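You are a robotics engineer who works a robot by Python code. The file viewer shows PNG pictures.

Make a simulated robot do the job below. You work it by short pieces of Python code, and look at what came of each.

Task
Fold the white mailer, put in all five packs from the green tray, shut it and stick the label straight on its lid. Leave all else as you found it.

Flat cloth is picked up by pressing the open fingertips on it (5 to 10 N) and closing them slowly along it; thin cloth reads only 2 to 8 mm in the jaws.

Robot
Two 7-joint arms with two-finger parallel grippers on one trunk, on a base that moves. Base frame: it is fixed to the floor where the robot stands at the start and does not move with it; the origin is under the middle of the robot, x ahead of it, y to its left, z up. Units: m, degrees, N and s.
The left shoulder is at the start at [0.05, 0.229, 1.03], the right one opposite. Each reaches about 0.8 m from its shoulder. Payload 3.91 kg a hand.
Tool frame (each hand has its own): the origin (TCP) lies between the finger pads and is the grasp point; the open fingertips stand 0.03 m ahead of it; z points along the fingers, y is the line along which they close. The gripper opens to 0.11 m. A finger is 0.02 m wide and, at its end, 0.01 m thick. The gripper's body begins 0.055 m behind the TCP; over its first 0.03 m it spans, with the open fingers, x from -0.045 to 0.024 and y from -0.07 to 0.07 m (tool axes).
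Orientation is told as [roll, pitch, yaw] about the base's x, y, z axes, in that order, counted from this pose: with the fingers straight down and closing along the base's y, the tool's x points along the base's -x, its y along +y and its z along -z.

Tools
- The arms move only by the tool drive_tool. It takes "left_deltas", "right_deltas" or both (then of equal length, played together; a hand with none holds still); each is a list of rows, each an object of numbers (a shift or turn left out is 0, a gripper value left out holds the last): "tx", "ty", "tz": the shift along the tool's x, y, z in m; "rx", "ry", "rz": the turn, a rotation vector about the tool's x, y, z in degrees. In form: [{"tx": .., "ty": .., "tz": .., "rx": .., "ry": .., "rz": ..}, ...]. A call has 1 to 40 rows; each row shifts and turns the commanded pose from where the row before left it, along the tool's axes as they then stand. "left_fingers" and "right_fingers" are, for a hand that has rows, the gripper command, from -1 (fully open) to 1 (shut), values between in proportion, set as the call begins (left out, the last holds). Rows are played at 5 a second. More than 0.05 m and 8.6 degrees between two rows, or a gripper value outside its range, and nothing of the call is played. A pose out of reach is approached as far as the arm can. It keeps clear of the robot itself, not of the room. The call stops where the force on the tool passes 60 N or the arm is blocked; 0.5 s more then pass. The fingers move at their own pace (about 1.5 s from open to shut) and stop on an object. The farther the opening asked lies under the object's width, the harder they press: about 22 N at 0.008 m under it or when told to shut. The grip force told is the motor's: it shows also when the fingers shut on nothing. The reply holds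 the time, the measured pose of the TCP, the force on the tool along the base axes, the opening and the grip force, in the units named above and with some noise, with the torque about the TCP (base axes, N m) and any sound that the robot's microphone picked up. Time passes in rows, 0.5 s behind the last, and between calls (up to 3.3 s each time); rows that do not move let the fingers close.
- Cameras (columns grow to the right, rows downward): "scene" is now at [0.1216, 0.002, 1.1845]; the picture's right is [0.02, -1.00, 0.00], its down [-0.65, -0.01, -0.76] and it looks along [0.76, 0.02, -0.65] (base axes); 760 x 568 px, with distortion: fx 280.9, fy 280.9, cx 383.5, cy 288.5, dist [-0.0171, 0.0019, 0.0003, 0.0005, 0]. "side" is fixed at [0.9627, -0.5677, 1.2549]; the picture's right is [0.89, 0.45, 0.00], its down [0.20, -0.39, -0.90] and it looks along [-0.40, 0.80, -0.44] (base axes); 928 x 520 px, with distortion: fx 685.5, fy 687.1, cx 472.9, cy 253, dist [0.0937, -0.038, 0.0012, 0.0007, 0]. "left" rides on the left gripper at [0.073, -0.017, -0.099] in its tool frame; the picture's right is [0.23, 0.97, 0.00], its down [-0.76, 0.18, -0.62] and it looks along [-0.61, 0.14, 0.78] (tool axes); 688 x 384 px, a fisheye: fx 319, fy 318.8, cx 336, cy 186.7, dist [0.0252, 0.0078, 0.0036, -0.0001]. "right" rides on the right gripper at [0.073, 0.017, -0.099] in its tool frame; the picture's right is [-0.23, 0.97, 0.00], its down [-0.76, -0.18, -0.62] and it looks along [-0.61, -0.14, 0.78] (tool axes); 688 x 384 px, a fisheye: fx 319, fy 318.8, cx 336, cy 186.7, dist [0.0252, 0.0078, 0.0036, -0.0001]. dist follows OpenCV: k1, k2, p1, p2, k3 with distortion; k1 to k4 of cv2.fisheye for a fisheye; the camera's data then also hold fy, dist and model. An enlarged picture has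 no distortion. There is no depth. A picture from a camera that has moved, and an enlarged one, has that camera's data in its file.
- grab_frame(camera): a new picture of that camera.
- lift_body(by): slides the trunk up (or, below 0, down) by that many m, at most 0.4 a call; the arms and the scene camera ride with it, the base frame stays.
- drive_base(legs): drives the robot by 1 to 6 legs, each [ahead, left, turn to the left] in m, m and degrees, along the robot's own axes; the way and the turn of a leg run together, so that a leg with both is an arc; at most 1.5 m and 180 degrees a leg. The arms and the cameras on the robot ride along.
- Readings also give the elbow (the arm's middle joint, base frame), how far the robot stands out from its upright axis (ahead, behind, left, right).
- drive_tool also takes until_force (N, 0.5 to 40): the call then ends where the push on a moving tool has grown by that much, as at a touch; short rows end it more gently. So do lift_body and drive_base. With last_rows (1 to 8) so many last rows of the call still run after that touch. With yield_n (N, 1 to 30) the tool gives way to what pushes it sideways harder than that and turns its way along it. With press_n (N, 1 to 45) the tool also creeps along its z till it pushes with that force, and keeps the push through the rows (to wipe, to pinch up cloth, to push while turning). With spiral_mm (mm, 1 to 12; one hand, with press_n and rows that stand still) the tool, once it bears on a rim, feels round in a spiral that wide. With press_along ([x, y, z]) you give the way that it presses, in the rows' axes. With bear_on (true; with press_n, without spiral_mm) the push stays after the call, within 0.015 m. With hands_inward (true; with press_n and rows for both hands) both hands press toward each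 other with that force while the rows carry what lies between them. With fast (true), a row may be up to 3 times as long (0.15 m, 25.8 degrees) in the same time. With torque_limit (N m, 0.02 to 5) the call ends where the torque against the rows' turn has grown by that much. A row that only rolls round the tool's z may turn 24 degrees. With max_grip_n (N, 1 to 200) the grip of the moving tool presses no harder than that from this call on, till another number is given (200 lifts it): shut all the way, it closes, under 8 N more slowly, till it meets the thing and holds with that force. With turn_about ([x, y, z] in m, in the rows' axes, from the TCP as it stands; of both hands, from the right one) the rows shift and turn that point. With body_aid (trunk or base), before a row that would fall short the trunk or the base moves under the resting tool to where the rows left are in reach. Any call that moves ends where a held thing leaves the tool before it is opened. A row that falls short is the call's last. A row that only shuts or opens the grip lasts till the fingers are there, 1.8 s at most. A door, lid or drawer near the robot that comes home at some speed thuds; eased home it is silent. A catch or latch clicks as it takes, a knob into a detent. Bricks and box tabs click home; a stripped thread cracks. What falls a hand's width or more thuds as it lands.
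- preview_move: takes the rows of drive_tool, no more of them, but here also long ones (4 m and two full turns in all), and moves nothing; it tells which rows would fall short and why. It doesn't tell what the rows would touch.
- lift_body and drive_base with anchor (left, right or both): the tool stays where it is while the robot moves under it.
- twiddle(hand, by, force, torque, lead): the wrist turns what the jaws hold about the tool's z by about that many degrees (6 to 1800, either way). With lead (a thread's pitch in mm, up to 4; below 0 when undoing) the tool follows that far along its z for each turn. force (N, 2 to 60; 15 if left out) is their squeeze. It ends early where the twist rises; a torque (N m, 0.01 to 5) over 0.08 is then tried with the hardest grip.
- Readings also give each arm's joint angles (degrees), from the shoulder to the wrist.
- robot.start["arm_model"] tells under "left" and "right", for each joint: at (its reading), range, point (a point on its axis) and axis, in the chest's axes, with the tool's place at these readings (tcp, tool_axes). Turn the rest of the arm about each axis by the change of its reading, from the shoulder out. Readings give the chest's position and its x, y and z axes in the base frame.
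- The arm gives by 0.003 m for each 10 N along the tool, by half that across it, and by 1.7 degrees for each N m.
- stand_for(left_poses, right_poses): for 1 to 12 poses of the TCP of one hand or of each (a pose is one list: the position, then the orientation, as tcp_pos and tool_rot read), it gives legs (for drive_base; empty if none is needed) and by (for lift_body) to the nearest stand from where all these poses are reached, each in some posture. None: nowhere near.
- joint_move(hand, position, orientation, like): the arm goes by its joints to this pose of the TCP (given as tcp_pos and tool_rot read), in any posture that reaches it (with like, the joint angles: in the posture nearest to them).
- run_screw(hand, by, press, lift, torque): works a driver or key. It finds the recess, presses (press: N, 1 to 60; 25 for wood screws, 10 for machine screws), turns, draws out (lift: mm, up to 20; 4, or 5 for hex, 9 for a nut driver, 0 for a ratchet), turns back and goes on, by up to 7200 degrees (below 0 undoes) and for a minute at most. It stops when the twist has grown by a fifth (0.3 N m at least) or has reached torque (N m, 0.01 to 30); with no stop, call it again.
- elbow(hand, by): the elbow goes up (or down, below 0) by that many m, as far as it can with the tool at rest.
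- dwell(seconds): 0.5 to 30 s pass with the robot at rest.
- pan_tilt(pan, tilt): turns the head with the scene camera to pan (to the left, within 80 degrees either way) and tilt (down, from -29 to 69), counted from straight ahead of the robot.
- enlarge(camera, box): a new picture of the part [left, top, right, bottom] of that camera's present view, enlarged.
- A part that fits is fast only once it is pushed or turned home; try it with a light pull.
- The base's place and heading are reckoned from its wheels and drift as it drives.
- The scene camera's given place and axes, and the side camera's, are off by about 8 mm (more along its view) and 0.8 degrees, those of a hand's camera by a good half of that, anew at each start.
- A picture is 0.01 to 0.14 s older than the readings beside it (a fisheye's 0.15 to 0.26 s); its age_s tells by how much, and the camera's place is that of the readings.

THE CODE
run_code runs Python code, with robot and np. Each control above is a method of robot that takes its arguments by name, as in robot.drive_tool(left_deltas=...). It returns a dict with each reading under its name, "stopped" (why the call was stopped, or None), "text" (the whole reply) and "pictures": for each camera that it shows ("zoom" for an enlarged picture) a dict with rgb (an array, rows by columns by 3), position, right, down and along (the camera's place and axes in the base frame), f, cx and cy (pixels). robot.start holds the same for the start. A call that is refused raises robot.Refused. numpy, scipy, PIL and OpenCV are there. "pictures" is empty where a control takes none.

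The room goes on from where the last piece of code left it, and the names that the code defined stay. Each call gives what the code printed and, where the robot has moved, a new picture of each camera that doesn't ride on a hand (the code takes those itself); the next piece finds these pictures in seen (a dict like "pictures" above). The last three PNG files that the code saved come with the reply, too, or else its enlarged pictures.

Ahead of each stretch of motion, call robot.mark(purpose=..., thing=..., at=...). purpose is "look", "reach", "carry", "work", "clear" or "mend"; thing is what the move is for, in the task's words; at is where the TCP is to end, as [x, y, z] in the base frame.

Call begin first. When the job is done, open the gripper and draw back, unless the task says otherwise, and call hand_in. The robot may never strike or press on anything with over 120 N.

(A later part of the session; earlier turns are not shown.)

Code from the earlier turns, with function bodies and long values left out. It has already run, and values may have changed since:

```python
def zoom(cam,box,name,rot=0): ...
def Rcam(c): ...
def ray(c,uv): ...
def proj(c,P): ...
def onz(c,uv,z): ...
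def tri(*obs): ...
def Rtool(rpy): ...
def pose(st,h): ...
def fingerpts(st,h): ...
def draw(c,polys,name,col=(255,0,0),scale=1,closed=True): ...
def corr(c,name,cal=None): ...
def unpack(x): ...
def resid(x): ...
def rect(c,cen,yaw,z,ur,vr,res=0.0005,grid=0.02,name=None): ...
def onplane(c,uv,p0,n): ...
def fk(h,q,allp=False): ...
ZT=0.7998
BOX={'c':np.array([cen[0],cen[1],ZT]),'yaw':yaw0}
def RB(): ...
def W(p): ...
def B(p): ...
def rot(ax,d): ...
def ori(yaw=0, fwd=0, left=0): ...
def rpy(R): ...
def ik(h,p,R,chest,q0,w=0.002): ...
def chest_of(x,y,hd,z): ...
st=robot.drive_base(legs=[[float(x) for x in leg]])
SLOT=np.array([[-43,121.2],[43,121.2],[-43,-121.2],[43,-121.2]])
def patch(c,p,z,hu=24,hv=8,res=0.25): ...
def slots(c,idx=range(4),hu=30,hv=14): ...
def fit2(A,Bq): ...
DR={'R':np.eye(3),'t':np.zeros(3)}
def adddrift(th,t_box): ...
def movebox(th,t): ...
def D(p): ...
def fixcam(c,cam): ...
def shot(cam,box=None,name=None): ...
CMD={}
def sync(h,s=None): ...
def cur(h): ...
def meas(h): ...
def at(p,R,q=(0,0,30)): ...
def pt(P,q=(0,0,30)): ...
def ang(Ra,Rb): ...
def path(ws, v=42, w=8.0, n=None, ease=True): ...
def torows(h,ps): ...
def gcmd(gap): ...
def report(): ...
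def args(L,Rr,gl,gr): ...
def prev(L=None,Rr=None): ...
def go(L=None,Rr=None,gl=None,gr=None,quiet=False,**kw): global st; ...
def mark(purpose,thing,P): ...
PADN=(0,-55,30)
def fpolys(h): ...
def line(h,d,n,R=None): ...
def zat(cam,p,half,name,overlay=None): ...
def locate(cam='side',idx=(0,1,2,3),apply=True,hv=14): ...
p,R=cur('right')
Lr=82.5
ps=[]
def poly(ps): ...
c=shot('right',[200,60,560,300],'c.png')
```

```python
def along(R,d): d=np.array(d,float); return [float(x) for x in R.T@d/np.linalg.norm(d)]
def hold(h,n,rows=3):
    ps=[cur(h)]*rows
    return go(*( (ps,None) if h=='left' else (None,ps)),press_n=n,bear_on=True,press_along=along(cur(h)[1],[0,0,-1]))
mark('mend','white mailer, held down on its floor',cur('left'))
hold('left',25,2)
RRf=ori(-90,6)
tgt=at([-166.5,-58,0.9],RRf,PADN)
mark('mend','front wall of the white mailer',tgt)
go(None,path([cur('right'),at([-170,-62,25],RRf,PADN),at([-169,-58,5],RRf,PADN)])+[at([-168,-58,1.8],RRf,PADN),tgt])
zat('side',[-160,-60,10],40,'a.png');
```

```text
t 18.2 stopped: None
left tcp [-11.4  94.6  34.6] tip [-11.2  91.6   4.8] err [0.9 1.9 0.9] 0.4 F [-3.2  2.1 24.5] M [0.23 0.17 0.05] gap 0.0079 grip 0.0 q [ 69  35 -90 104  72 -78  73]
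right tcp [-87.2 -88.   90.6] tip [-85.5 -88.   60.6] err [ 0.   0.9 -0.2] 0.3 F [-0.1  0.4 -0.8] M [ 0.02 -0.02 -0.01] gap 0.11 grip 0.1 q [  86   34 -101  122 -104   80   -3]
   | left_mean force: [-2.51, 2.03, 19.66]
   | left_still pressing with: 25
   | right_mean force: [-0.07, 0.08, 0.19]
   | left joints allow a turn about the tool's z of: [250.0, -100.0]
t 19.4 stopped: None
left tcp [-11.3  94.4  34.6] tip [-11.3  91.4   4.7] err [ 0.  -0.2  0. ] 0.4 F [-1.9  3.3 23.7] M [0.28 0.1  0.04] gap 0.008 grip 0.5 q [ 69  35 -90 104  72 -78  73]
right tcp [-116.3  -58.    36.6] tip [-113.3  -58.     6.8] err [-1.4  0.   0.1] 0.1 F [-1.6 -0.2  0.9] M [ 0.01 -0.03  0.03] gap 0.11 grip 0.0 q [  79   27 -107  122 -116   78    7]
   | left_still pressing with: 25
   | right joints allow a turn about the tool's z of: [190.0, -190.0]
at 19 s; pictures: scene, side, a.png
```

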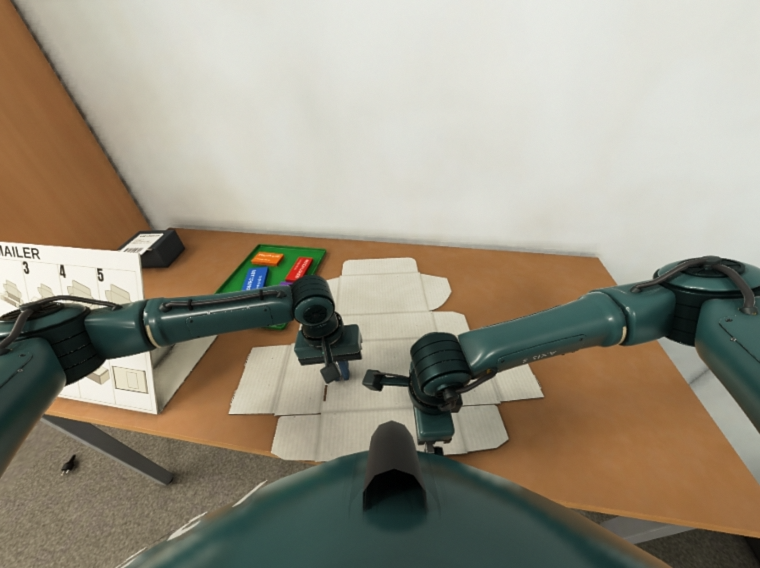

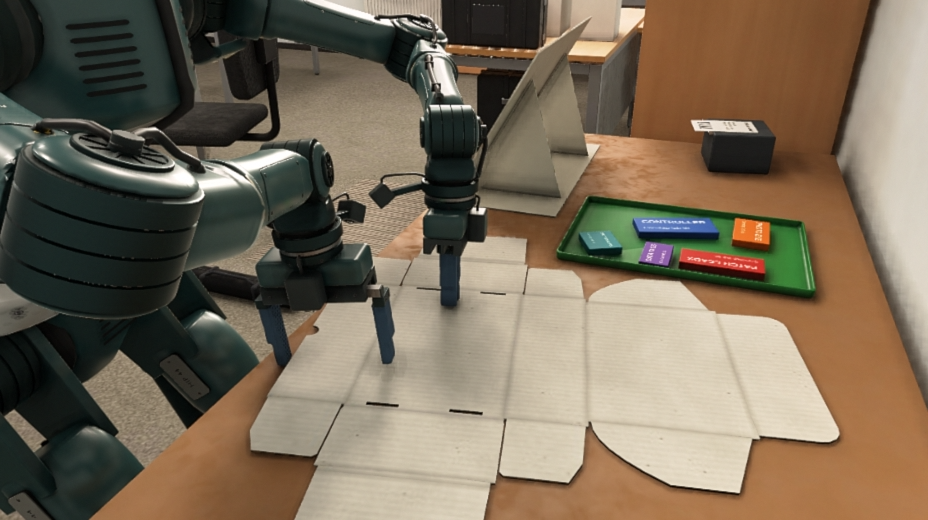

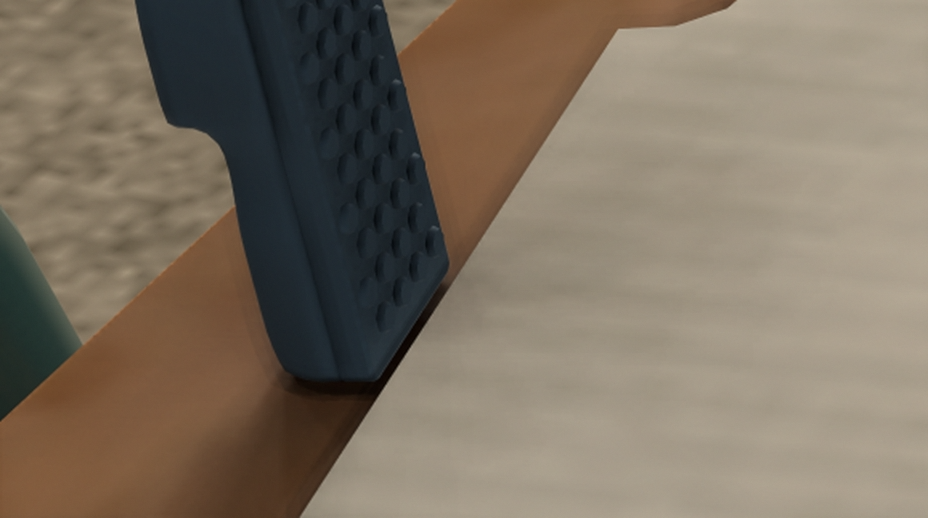

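```python
p,R=cur('right'); Lr=82.5
mark('work','front wall of the white mailer',(p+[20,0,47],R))
ps=[(p+[2,0,0],R),(p+[2.5,0,0],R),(p+[2.5,0,0],R)]
for th in (1.5,3.5,6,9,12,16,20,24,28,32,35):
    a=np.radians(th); ps.append((p+[2.5+Lr*(1-np.cos(a)),0,Lr*np.sin(a)],R))
go(None,ps,press_n=6,press_along=along(R,[1,0,0]))
print('pad',pt(meas('right'),PADN))
zat('side',[-130,-90,40],90,'a.png');
```

```text
t 22.7 stopped: None
left tcp [-9.5 94.8 34.3] tip [-9.3 91.6  4.5] err [ 1.8  0.1 -0.3] 0.5 F [-0.6  2.1 23.9] M [0.23 0.05 0.12] gap 0.0074 grip 0.1 q [ 69  35 -90 104  72 -77  73]
right tcp [-91.4 -58.3  84. ] tip [-88.2 -58.3  54.2] err [ 6.1 -0.3  0.2] 0.2 F [-0.4 -0.8  0.2] M [-0.02  0.01 -0.02] gap 0.11 grip 0.1 q [  84   28 -101  121 -108   81    3]
   | left_still pressing with: 25
   | right joints allow a turn about the tool's z of: [190.0, -180.0]
pad [-142.8983  -58.3293   48.3254]
at 23 s; pictures: scene, side, a.png
```

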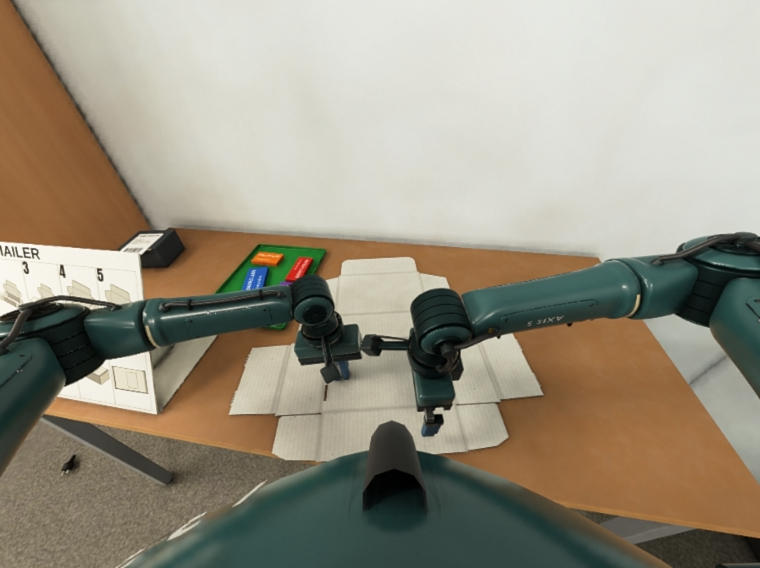

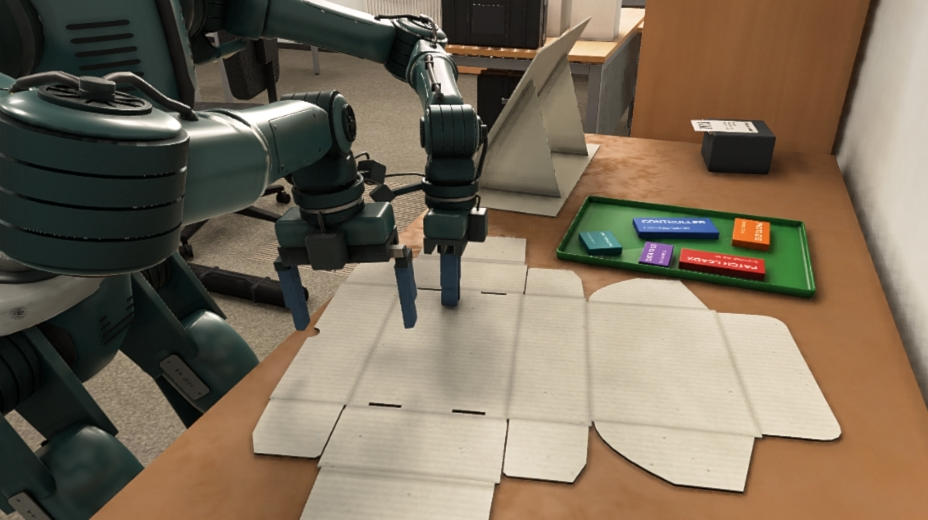

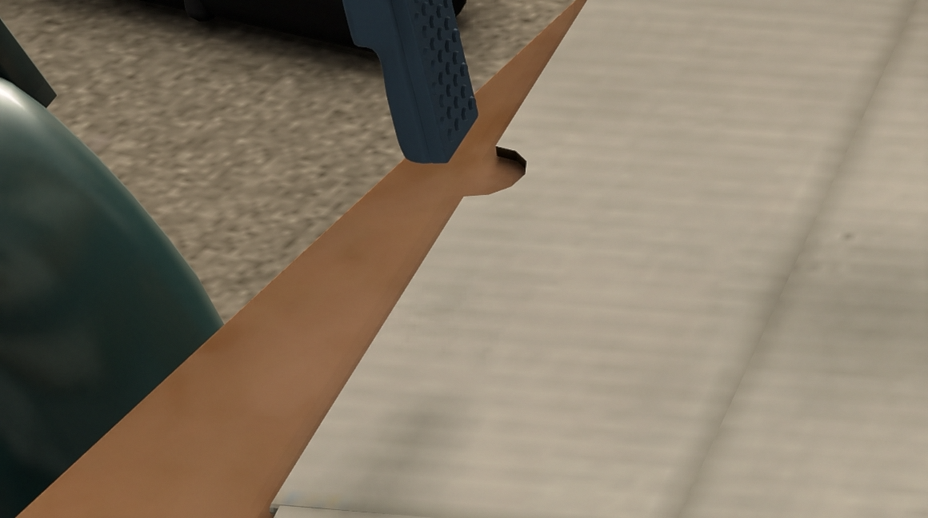

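```python
c=locate(idx=(1,2,3))
c=shot('side',[90,300,420,520])
rect(c,BOX['c'],BOX['yaw'],ZT,(-0.26,-0.06),(-0.36,0.2),name='a.png');
Rd=ori(-90,0,20)
tgt=at([5,-92,9],Rd)
mark('mend','white mailer, to draw it over the table edge',tgt)
go(None,path([cur('right'),at([-10,-88,35],ori(-90,0,16)),tgt],n=7),gr=0)
go([cur('left')]*3,[cur('right')]*3,press_n=12,bear_on=True)
```

```text
slots [[43.5, 120.9], [-40.3, -121.6], [46.1, -121.0]] turn 0.53 shift [ 1.7 -0.3] res 0.4
t 24.5 stopped: None
left tcp [-10.4  95.2  34.3] tip [-10.2  92.    4.5] err [ 1.8  0.1 -0.3] 0.5 F [-0.3  1.  24.7] M [0.19 0.07 0.09] gap 0.0074 grip 0.0 q [ 69  35 -90 104  72 -77  73]
right tcp [   5.3 -102.7   39. ] tip [  5.5 -92.3  10.8] err [ 0.3 -0.4  1.8] 0.4 F [ 0.3 -0.2 -0.3] M [-0.01 -0.02 -0.01] gap 0.0002 grip 17.5 q [ 74  39 -94  98 -93  61 -37]
   | left_still pressing with: 25
   | right joints allow a turn about the tool's z of: [210.0, -130.0]
t 25.4 stopped: None
left tcp [-10.4  95.3  34.5] tip [-10.3  92.2   4.7] err [ 1.8  0.2 -0.1] 0.5 F [ 2.  -0.5 11.9] M [ 0.1  -0.09  0.02] gap 0.0072 grip 0.1 q [ 69  35 -90 104  72 -77  73]
right tcp [   5.4 -102.    34.4] tip [  5.4 -91.7   6.2] err [ 0.4  0.3 -2.8] 0.2 F [-4.3 -5.  12.1] M [-0.16  0.13 -0.01] gap 0.0002 grip 17.0 q [ 73  39 -94  98 -93  61 -37]
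   | left_mean force: [1.12, 0.6, 14.83]
   | left_still pressing with: 12
   | right_mean force: [-0.58, -3.32, 7.11]
   | right_still pressing with: 12
   | left joints allow a turn about the tool's z of: [250.0, -100.0]
   | right joints allow a turn about the tool's z of: [210.0, -130.0]
at 25 s; pictures: scene, side, a.png
```

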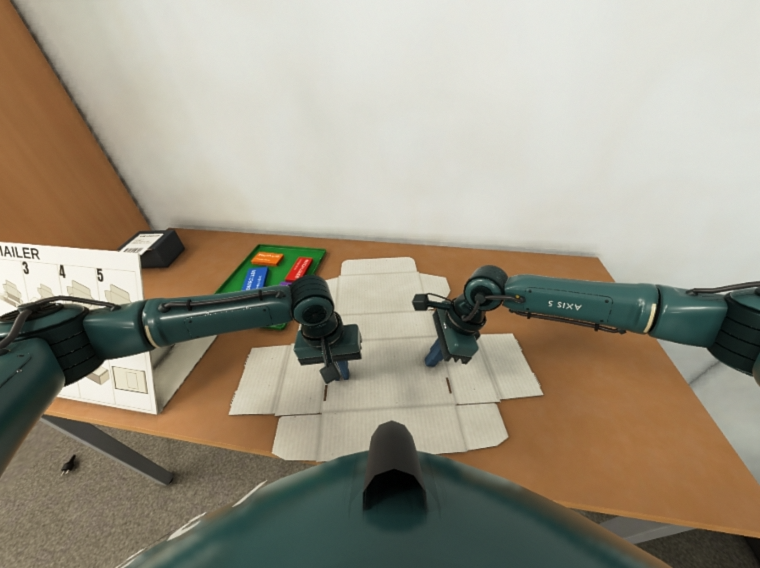

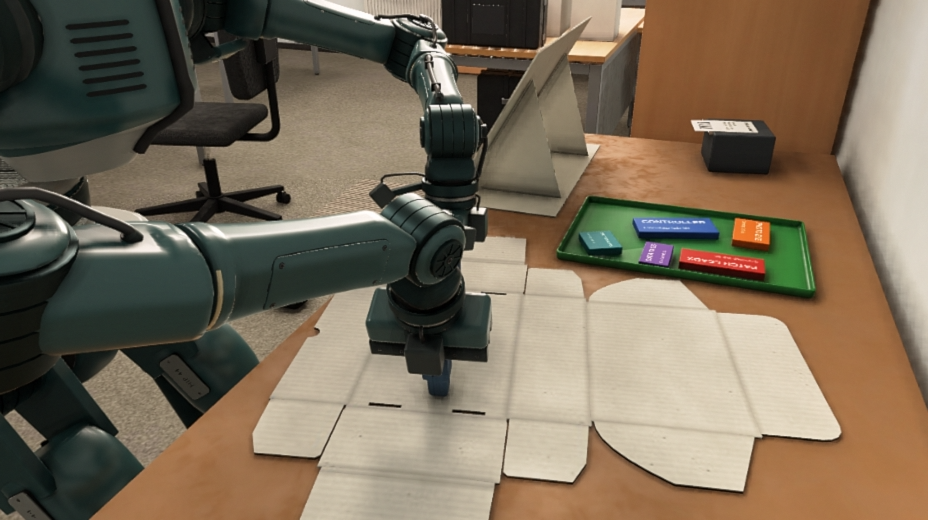

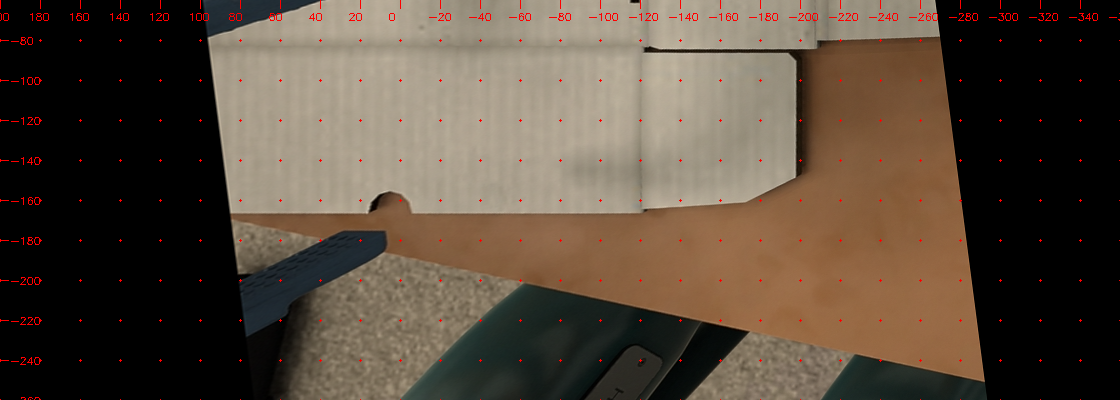

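```python
EDGE0={'p':DR['R'].T@(W([-188,0,0])-DR['t']),'yaw':BOX['yaw']-12.0-np.degrees(np.arctan2(DR['R'][1,0],DR['R'][0,0]))}
def legto(x,y,hd):
    x0,y0,h0=st['robot x, y, heading']; th=hd-h0; a=np.radians(h0+th/2); k=1 if abs(th)<1e-3 else np.radians(th/2)/np.sin(np.radians(th/2))
    dx,dy=x-x0,y-y0
    return [float(k*(dx*np.cos(a)+dy*np.sin(a))),float(k*(-dx*np.sin(a)+dy*np.cos(a))),float(th)]
x0,y0,h0=st['robot x, y, heading']; rel=B([x0,y0,ZT]); print(rel,h0-BOX['yaw'])
newc=W([-158.6,-68.9,0]); newyaw=BOX['yaw']-12
nr=newc+rot('z',newyaw)@rel/1000; leg=legto(nr[0],nr[1],h0-12); print(newc,nr,leg)
robot.mark(purpose='carry',thing='white mailer, drawn over the table edge',at=[round(float(x),4) for x in newc+rot('z',newyaw)@cur('left')[0]/1000])
st=robot.drive_base(legs=[leg])
x1,y1,h1=st['robot x, y, heading']; print(st['robot x, y, heading'])
BOX['yaw']+=h1-h0; BOX['c']=np.array([x1,y1,ZT])-RB()@rel/1000
sync('left');sync('right'); report()
```

```text
[-434.2756   22.68      0.    ] -3.6551827544704647
[ 0.5069 -0.0908  0.7998] [ 0.0734 -0.1254  0.7998] [-0.14612069217899115, -0.0036248526133095486, -12.0]
[0.1655, -0.1084, 11.6]
t 27.5 stopped: stopped in leg 1: the force on the tool passed its limit at 79 N (the readings are from after the stop); the commanded pose is now the measured one
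left tcp [-6.9 93.5 34.5] tip [-6.6 90.5  4.7] err [0. 0. 0.] 0.0 F [-0.3  0.4  0.1] M [ 0.02  0.01 -0.01] gap 0.0079 grip 0.2 q [ 70  35 -90 104  72 -78  72]
right tcp [   8.7 -101.1   34.9] tip [  8.9 -90.7   6.8] err [0. 0. 0.] 0.0 F [-0.1  0.9  0. ] M [-0.01  0.03  0.  ] gap 0.0002 grip 17.2 q [ 73  38 -94  98 -93  60 -37]
   | stops so far: 1, the hardest at 79 N
   | stopped in leg 1: the force on the tool passed its limit at 79 N (the readings are from after the stop); the commanded pose is now the measured one
at 28 s; hardest force stop 79 N; pictures: scene, side
```

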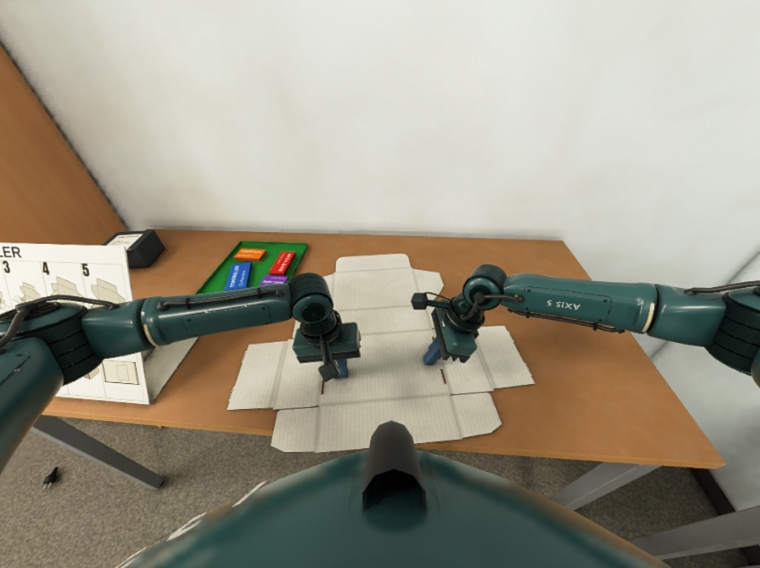

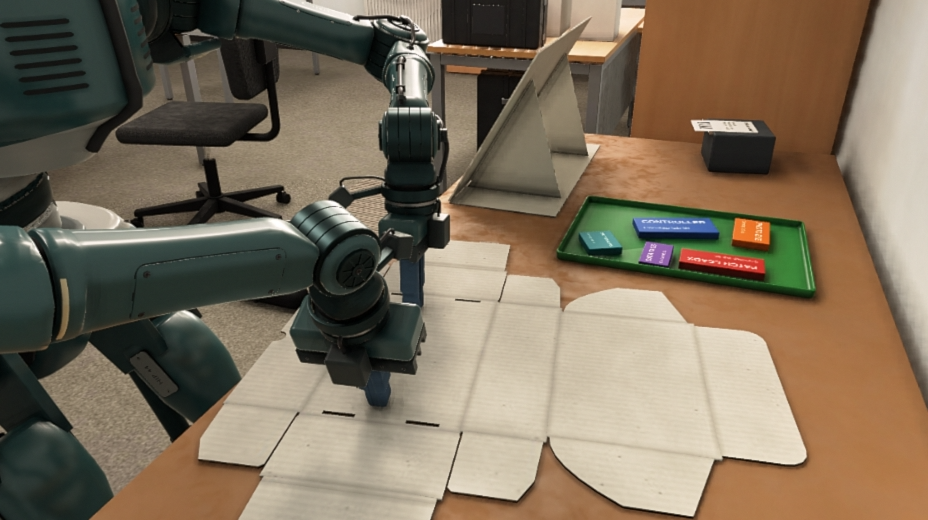

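```python
cs=shot('side',[190,230,830,520]); rect(cs,BOX['c'],BOX['yaw'],ZT+0.003,(-0.22,0.44),(-0.34,0.34),name='a.png');
sc=shot('scene',[215,240,550,465]); rect(sc,BOX['c'],BOX['yaw'],ZT+0.003,(-0.22,0.44),(-0.34,0.34),name='b.png');
print(st['text'])
```

```text
t: 27.5
left_tcp_pos: [0.5592, 0.0724, 0.8343]
left_tool_rot: [-5.8, -0.6, 14.0]
left_contact_force: [-0.4, 0.3, 0.1]
left_moment: [0.02, 0.02, -0.01]
left_finger_gap: 0.0079
left_grip_force: 0.2
left_joint angles: [69.5, 35.2, -89.5, 104.2, 72.1, -77.6, 72.4]
left_elbow: [0.3844, 0.3353, 1.0636]
right_tcp_pos: [0.6254, -0.1113, 0.8347]
right_tool_rot: [0.6, 20.3, -74.6]
right_contact_force: [-0.3, 0.8, 0.0]
right_moment: [-0.02, 0.03, 0.0]
right_finger_gap: 0.0002
right_grip_force: 17.2
right_joint angles: [73.4, 38.4, -94.3, 97.5, -93.3, 60.3, -36.9]
right_elbow: [0.538, -0.4478, 1.0858]
trunk travel left (down, up): [-0.378, 0.125]
robot x, y, heading: [0.1655, -0.1084, 11.6]
stands out: [0.508, 0.295, 0.449, 0.469]
chest position: [0.1667, -0.1087, 1.1581]
chest axes: [[0.9801, 0.1987, 0.0], [-0.1987, 0.9801, 0.0], [0.0, 0.0, 1.0]]
head pan, tilt: [0.1, 42.1]
stops so far: 1, the hardest at 79 N
stopped in leg 1: the force on the tool passed its limit at 79 N (the readings are from after the stop); the commanded pose is now the measured one
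at 28 s; pictures: a.png, b.png
```

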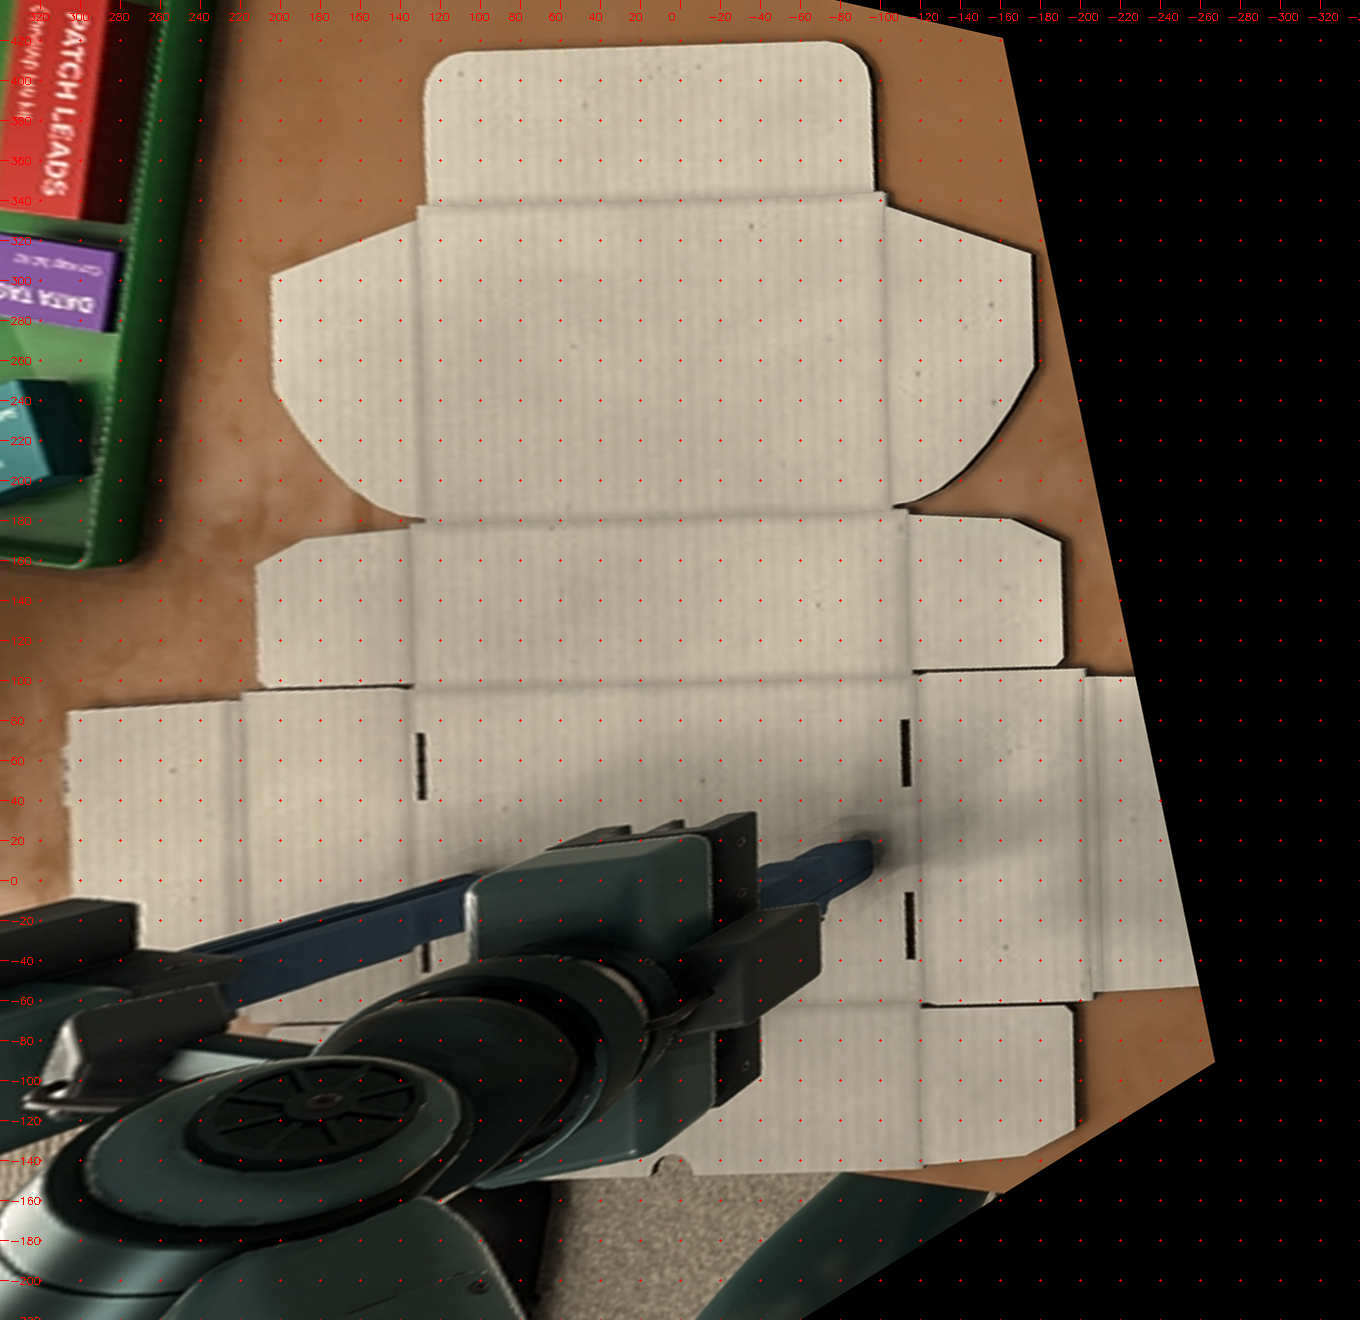

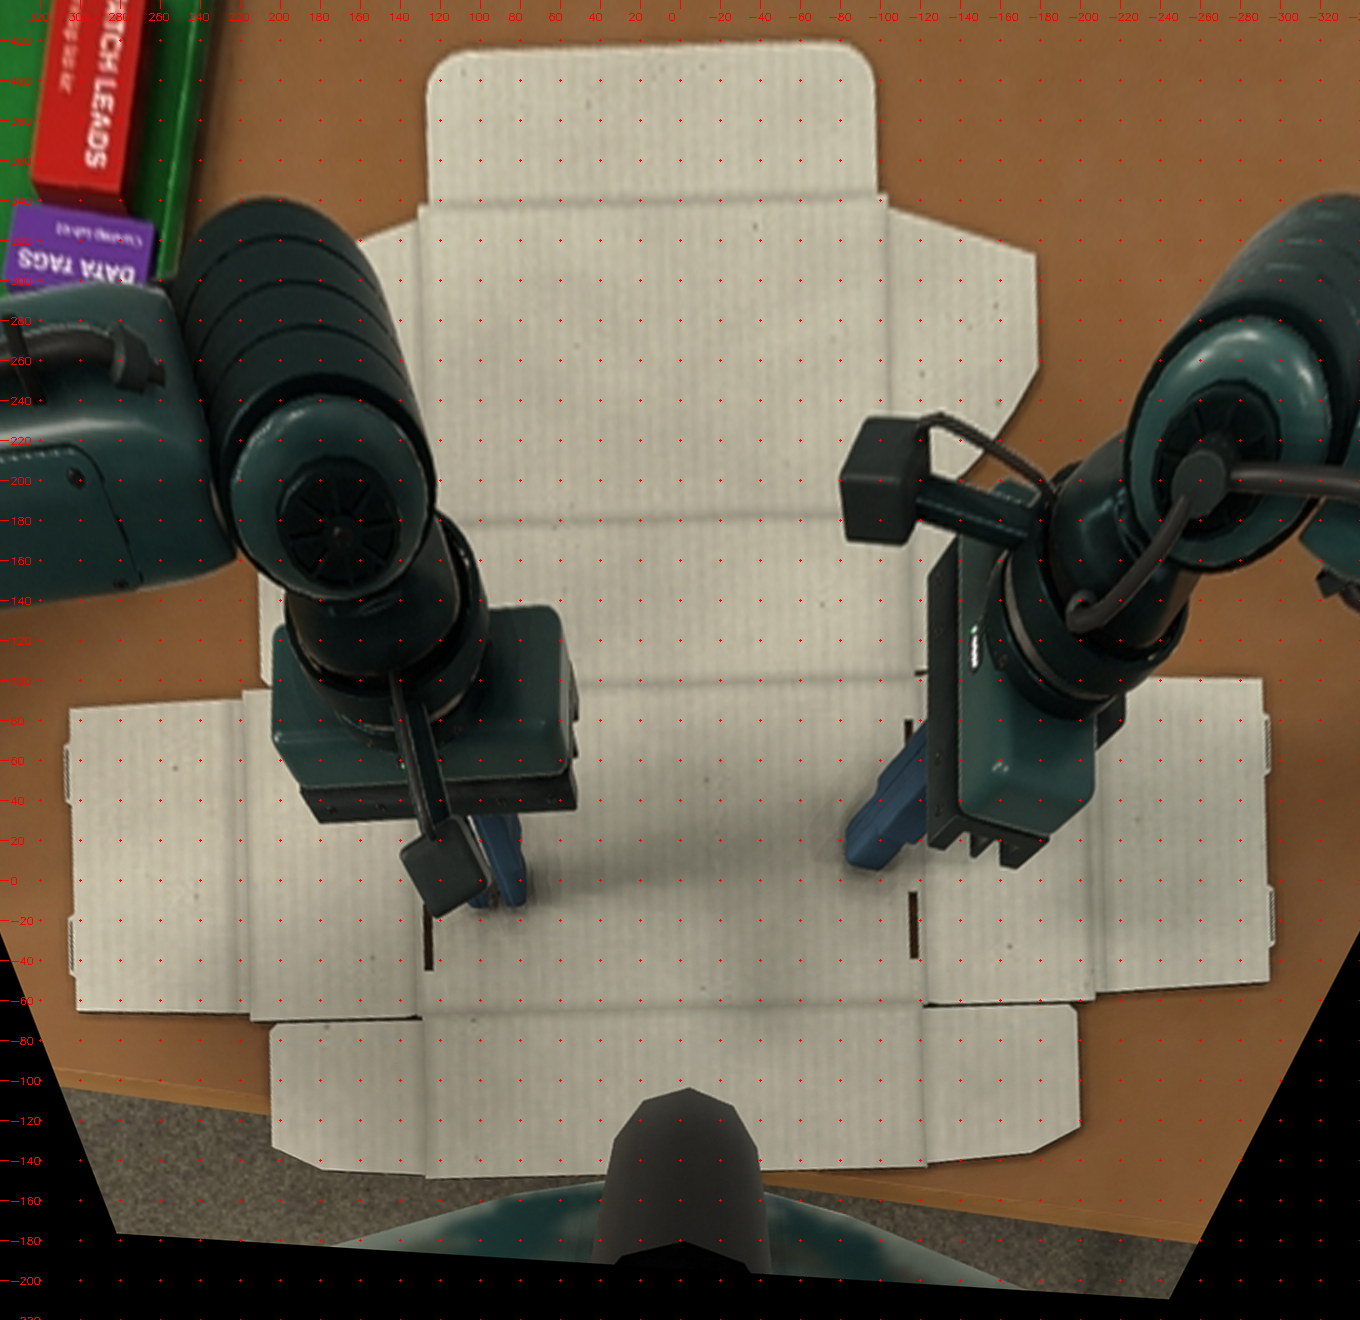

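```python
movebox(1.45,[17.3,6.0])
sc=shot('scene',[300,330,470,410]); s1=slots(sc,(2,3),hv=8); print(s1)
cs=shot('side',[300,280,520,440]); s2=slots(cs,(1,2,3),hv=8); print(s2,fit2(SLOT[1:],s2))
d=(s1-s2[1:]).mean(0); print('drift',d)
adddrift(0,d*np.array([1,0.6]))
c=locate(idx=(1,2,3),hv=8)
def edge_now():
    yw=EDGE0['yaw']+np.degrees(np.arctan2(DR['R'][1,0],DR['R'][0,0])); p=B(D(EDGE0['p'])); rel=yw-BOX['yaw']
    return p[0]+p[1]*np.tan(np.radians(rel)),rel     # u of table edge at v=0, table yaw relative to the box
print(edge_now(),cur('left')[0],cur('right')[0],B([*st['robot x, y, heading'][:2],ZT]))
```

```text
[[ -42.9581 -121.7764]
 [  54.6535 -121.6273]]
[[  42.9763  121.9309]
 [ -42.7424 -120.0511]
 [  43.4424 -120.0701]] (np.float64(0.0622802268705532), array([0.1816, 0.9876]), array([[-0.0735, -0.3034],
       [-0.0557,  0.2079],
       [ 0.1292,  0.0954]]))
drift [ 5.4977 -1.6412]
slots [[48.5, 120.9], [-37.2, -121.0], [48.9, -121.1]] turn 0.06 shift [ 5.7 -0. ] res 0.3
(np.float64(-154.08760599774706), np.float64(-9.210272715742672)) [-27.5717  88.1366  34.5   ] [ -17.1747 -106.8507   34.9   ] [-456.6895   28.5863    0.    ]
at 28 s; pictures: 093_zoom.png, 094_zoom.png, 096_zoom.png
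```

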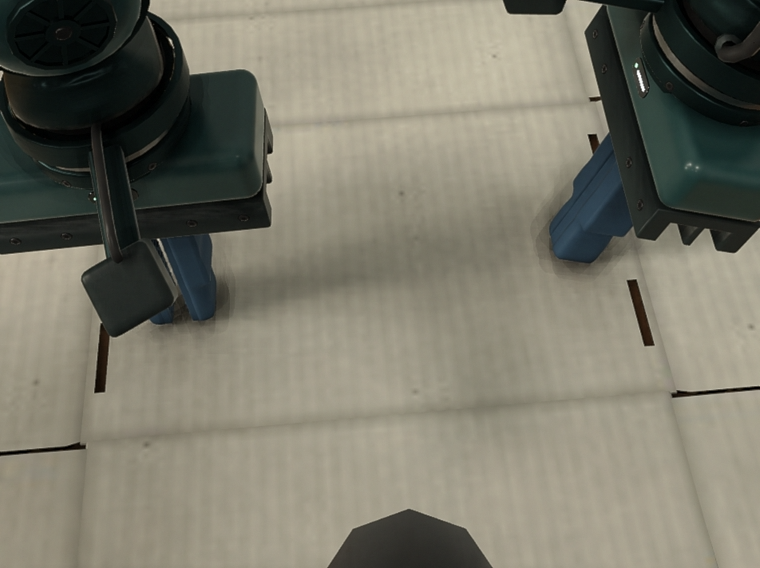

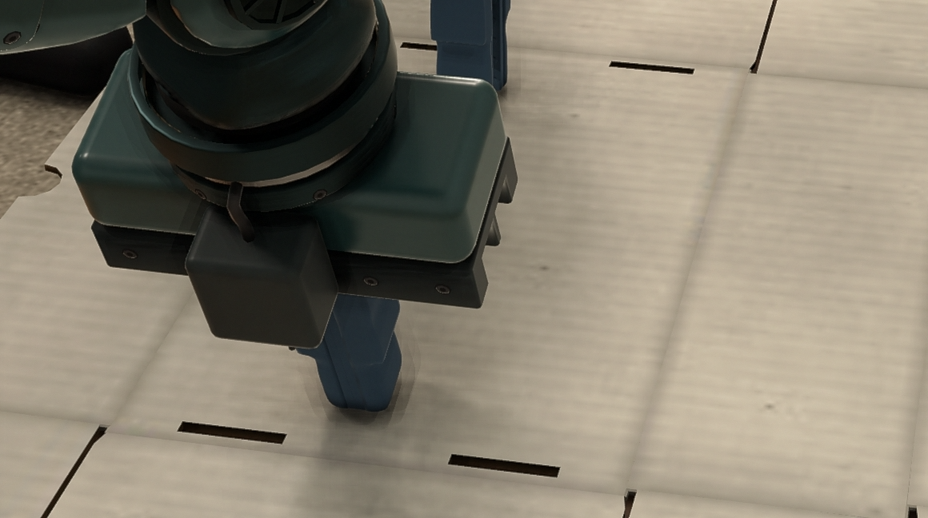

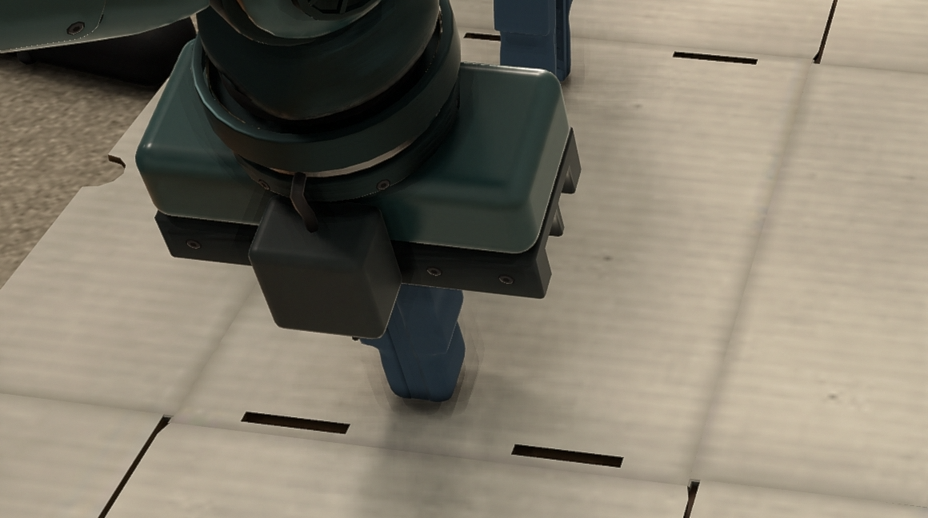

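```python
adddrift(0,np.array([-5.7,0])); c=locate(idx=(1,2,3),hv=8)
ue,rel=edge_now(); print(ue,rel)
Ls=at([8,88,6],cur('left')[1]); Rs=at([10,-95,8.5],cur('right')[1])
mark('mend','white mailer, to draw it over the table edge',Rs)
pl=[((cur('left')[0]+Ls[0])/2+[0,0,3],Ls[1]),Ls]; pr=[((cur('right')[0]+Rs[0])/2+[0,0,3],Rs[1]),Rs]
go(pl,pr,quiet=True)
# drag
ctr=np.array([ue+(-30)*np.tan(np.radians(-rel)),-30,0])+43*rot('z',rel)[:,0]; print(ctr)
N=24; pl=[Ls]*3; pr=[Rs]*3
for i in range(1,N+1):
    f=i/N; Rz=rot('z',rel*f)
    pl.append((ctr*f+Rz@Ls[0],Rz@Ls[1])); pr.append((ctr*f+Rz@Rs[0],Rz@Rs[1]))
mark('carry','white mailer, drawn over the table edge',pr[-1])
kw=args(pl[:15],pr[:15],None,None)
go(pl[:15],pr[:15],press_n=7)
```

```text
slots [[37.3, 120.9], [-48.8, -121.0], [37.4, -121.1]] turn -0.01 shift [-5.7  0. ] res 0.3
-154.09205746191265 -9.20201040200999
[-116.5055  -36.8764    0.    ]
t 31.8 stopped: None
left tcp [-42.3  72.   34.7] tip [-42.2  69.2   4.8] err [ 0.8  0.3 -1.1] 0.5 F [2.2 1.5 5.8] M [ 0.06 -0.07 -0.03] gap 0.0078 grip 0.0 q [ 68  33 -90 106  70 -79  72]
right tcp [ -52.7 -120.7   35.1] tip [ -50.9 -110.2    7. ] err [ 4.6  3.6 -1.5] 0.9 F [ 4.8 -1.  11.2] M [-0.   -0.15  0.02] gap 0.0002 grip 18.0 q [  72   46  -95  109 -100   58  -26]
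   | left joints allow a turn about the tool's z of: [250.0, -130.0]
   | right joints allow a turn about the tool's z of: [200.0, -140.0]
   | stops so far: 1, the hardest at 79 N
at 32 s; pictures: scene, side, 098_zoom.png
```

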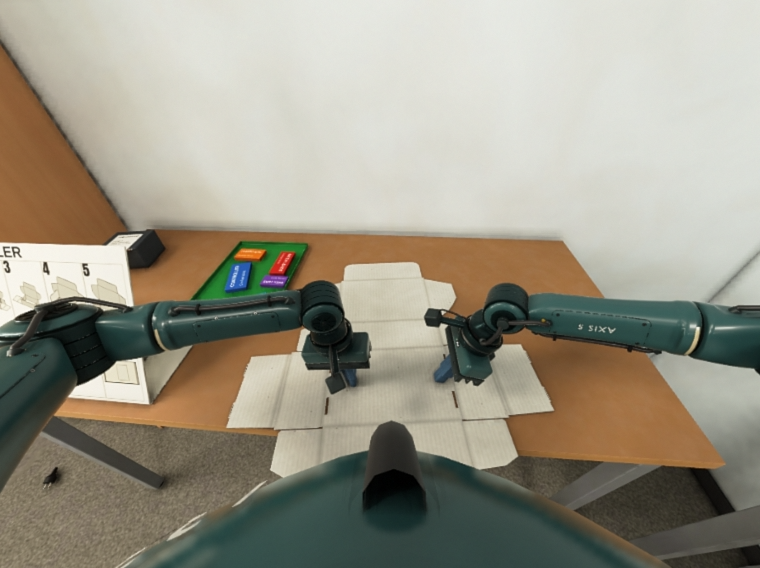

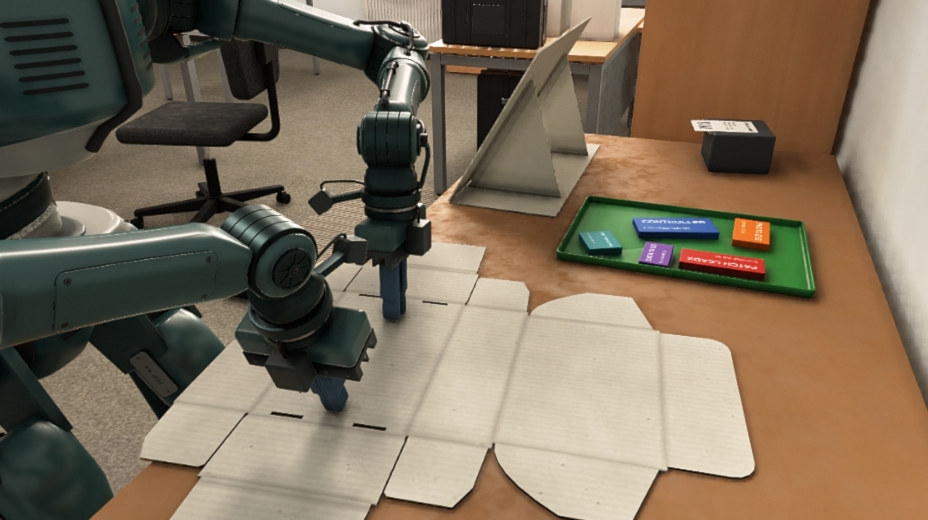

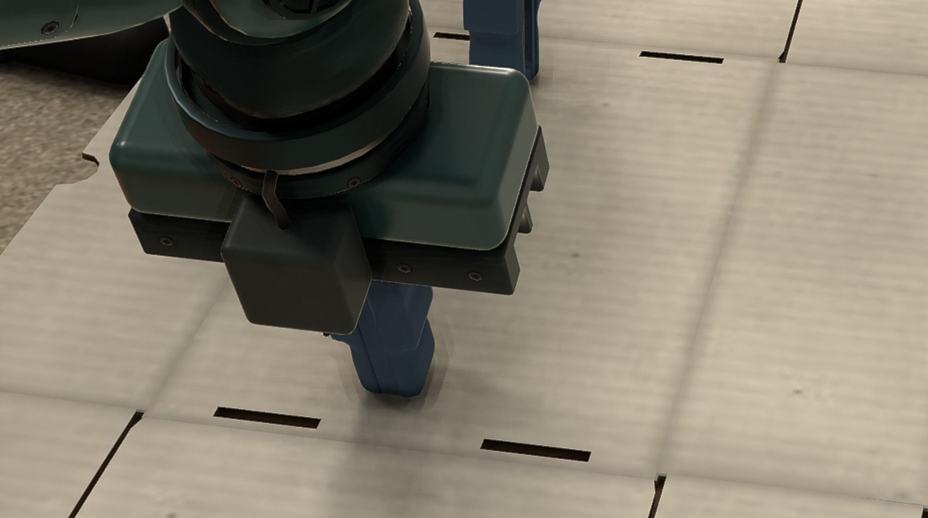

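```python
movebox(rel/2,ctr[:2]/2+[2,1]); c=locate(idx=(1,2,3),hv=10)
ue,rel=edge_now(); print(ue,rel,pt(cur('left')),pt(cur('right')))
ctr=np.array([ue+(-15)*np.tan(np.radians(-rel)),-15,0])+43*rot('z',rel)[:,0]; print(ctr)
N=12; pl=[];pr=[]; Ls=cur('left'); Rs=cur('right')
for i in range(1,N+1):
    f=i/N; Rz=rot('z',rel*f)
    pl.append((ctr*f+Rz@Ls[0],Rz@Ls[1])); pr.append((ctr*f+Rz@Rs[0],Rz@Rs[1]))
go(pl,pr,press_n=7)
movebox(rel,ctr[:2]); c=locate(idx=(1,2,3),hv=10); print(edge_now(),pt(cur('left')),pt(cur('right')),B([*st['robot x, y, heading'][:2],ZT]))
```

```text
slots [[47.6, 129.1], [-28.7, -116.4], [56.6, -113.1]] turn 2.21 shift [9.3 6.3] res 0.3
-108.87557855261049 -6.814325059207496 [ 0.7465 80.9481  4.8552] [ -0.6997 -98.5877   6.9649]
[-67.9718 -20.102    0.    ]
t 34.6 stopped: None
left tcp [-57.5  63.7  34.4] tip [-57.7  60.8   4.5] err [-0.1  0.5 -0.3] 0.3 F [1.1 1.3 5.3] M [ 0.09 -0.06 -0.08] gap 0.0077 grip 0.2 q [ 67  31 -92 116  67 -81  77]
right tcp [ -82.6 -127.5   34. ] tip [ -79.9 -117.3    5.9] err [-0.1  0.5 -1.1] 1.1 F [ 4.8  0.2 12.4] M [ 0.03 -0.18 -0.05] gap 0.0002 grip 17.5 q [  67   57  -97  128 -114   57   -9]
   | left joints allow a turn about the tool's z of: [250.0, -120.0]
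   | right joints allow a turn about the tool's z of: [190.0, -170.0]
   | stops so far: 1, the hardest at 79 N
slots [[47.5, 129.5], [-28.3, -116.0], [56.9, -112.8]] turn 2.31 shift [9.4 6.7] res 0.4
(np.float64(-52.46560503593656), np.float64(-2.307701244724754)) [-5.8637 75.0111  4.5552] [ -13.9565 -104.0986    5.949 ] [-349.9293   10.6091    0.    ]
at 35 s; pictures: scene, side, 103_zoom.png, 106_zoom.png
```

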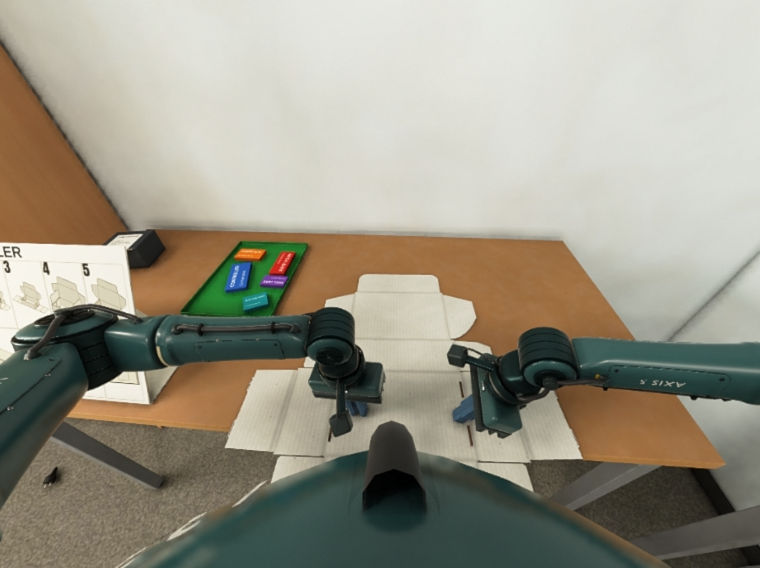

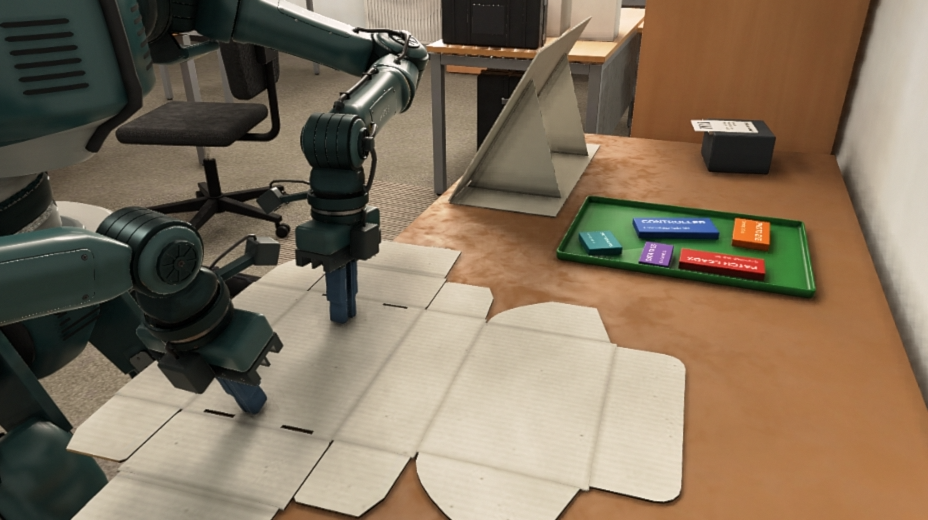

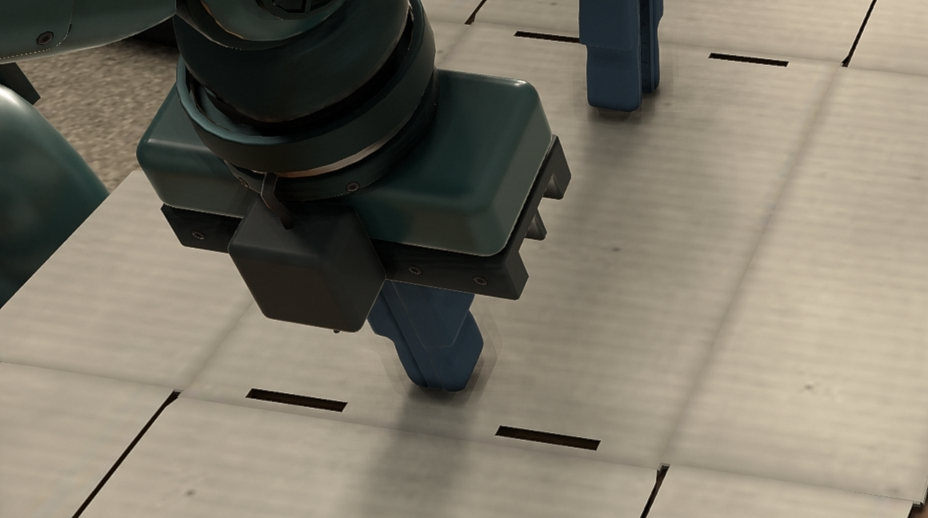

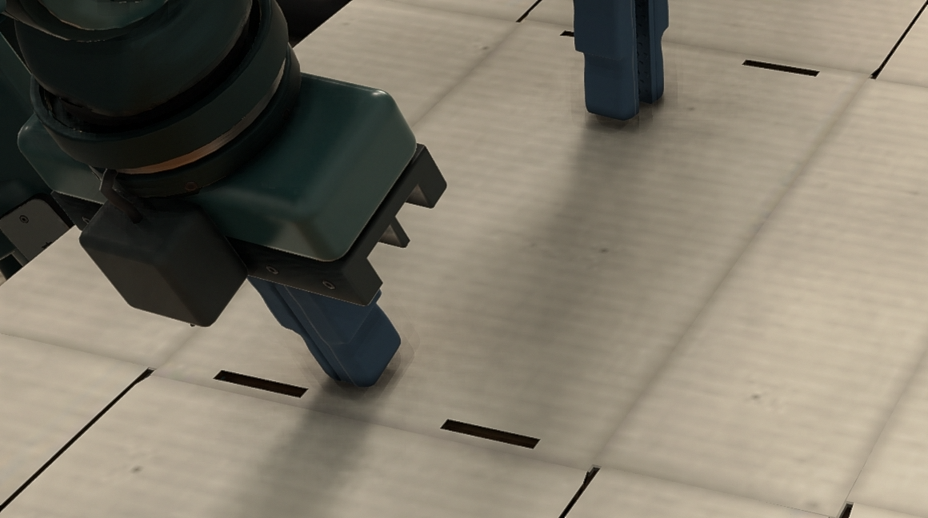

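```python
pl=[(cur('left')[0]+[0,0,12],cur('left')[1]),(cur('left')[0]+[0,0,22],cur('left')[1])]
pr=[(cur('right')[0]+[0,0,14],cur('right')[1]),(cur('right')[0]+[0,-6,36],cur('right')[1])]
mark('clear','white mailer',pr[-1])
go(pl,pr,quiet=True)
def drive(x,y,hd,**kw):
    global st
    rel={h:None for h in CMD}
    st=robot.drive_base(legs=[legto(x,y,hd)],**kw); sync('left'); sync('right'); print(st['robot x, y, heading']); report()
t=W([-428,-5,0])
robot.mark(purpose='reach',thing='front wall of the white mailer',at=[round(float(x),4) for x in W(cur('right')[0]+[-78,-15,0])])
drive(t[0],t[1],st['robot x, y, heading'][2])
sc=shot('scene',[300,330,470,430],'a.png'); s1=slots(sc,hv=9); print(s1)
cs=shot('side',[180,270,440,460],'b.png'); s2=slots(cs,hv=9); print(s2)
```

```text
[0.0911, -0.1376, 11.2]
t 36.8 stopped: None
left tcp [-85.   63.1  54.7] tip [-85.   60.2  24.8] err [0. 0. 0.] 0.0 F [-0.2 -0.2  0.3] M [-0.03 -0.   -0.04] gap 0.0077 grip 0.0 q [ 68  32 -90 118  70 -83  77]
right tcp [ -98.6 -135.4   64.7] tip [ -97.3 -125.2   36.5] err [0. 0. 0.] 0.0 F [0.  0.6 0. ] M [ 0.01 -0.03  0.  ] gap 0.0002 grip 16.9 q [  70   59  -94  131 -109   61   -9]
   | stops so far: 1, the hardest at 79 N
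[[ -52.8555  121.4058]
 [  53.8302  124.0542]
 [ -41.8558 -121.3299]
 [  44.1223 -121.3571]]
[[ -42.9274  121.1078]
 [  43.1553  121.0339]
 [ -42.7568 -121.2494]
 [  43.4156 -121.1432]]
at 37 s; pictures: scene, side, a.png, b.png
```

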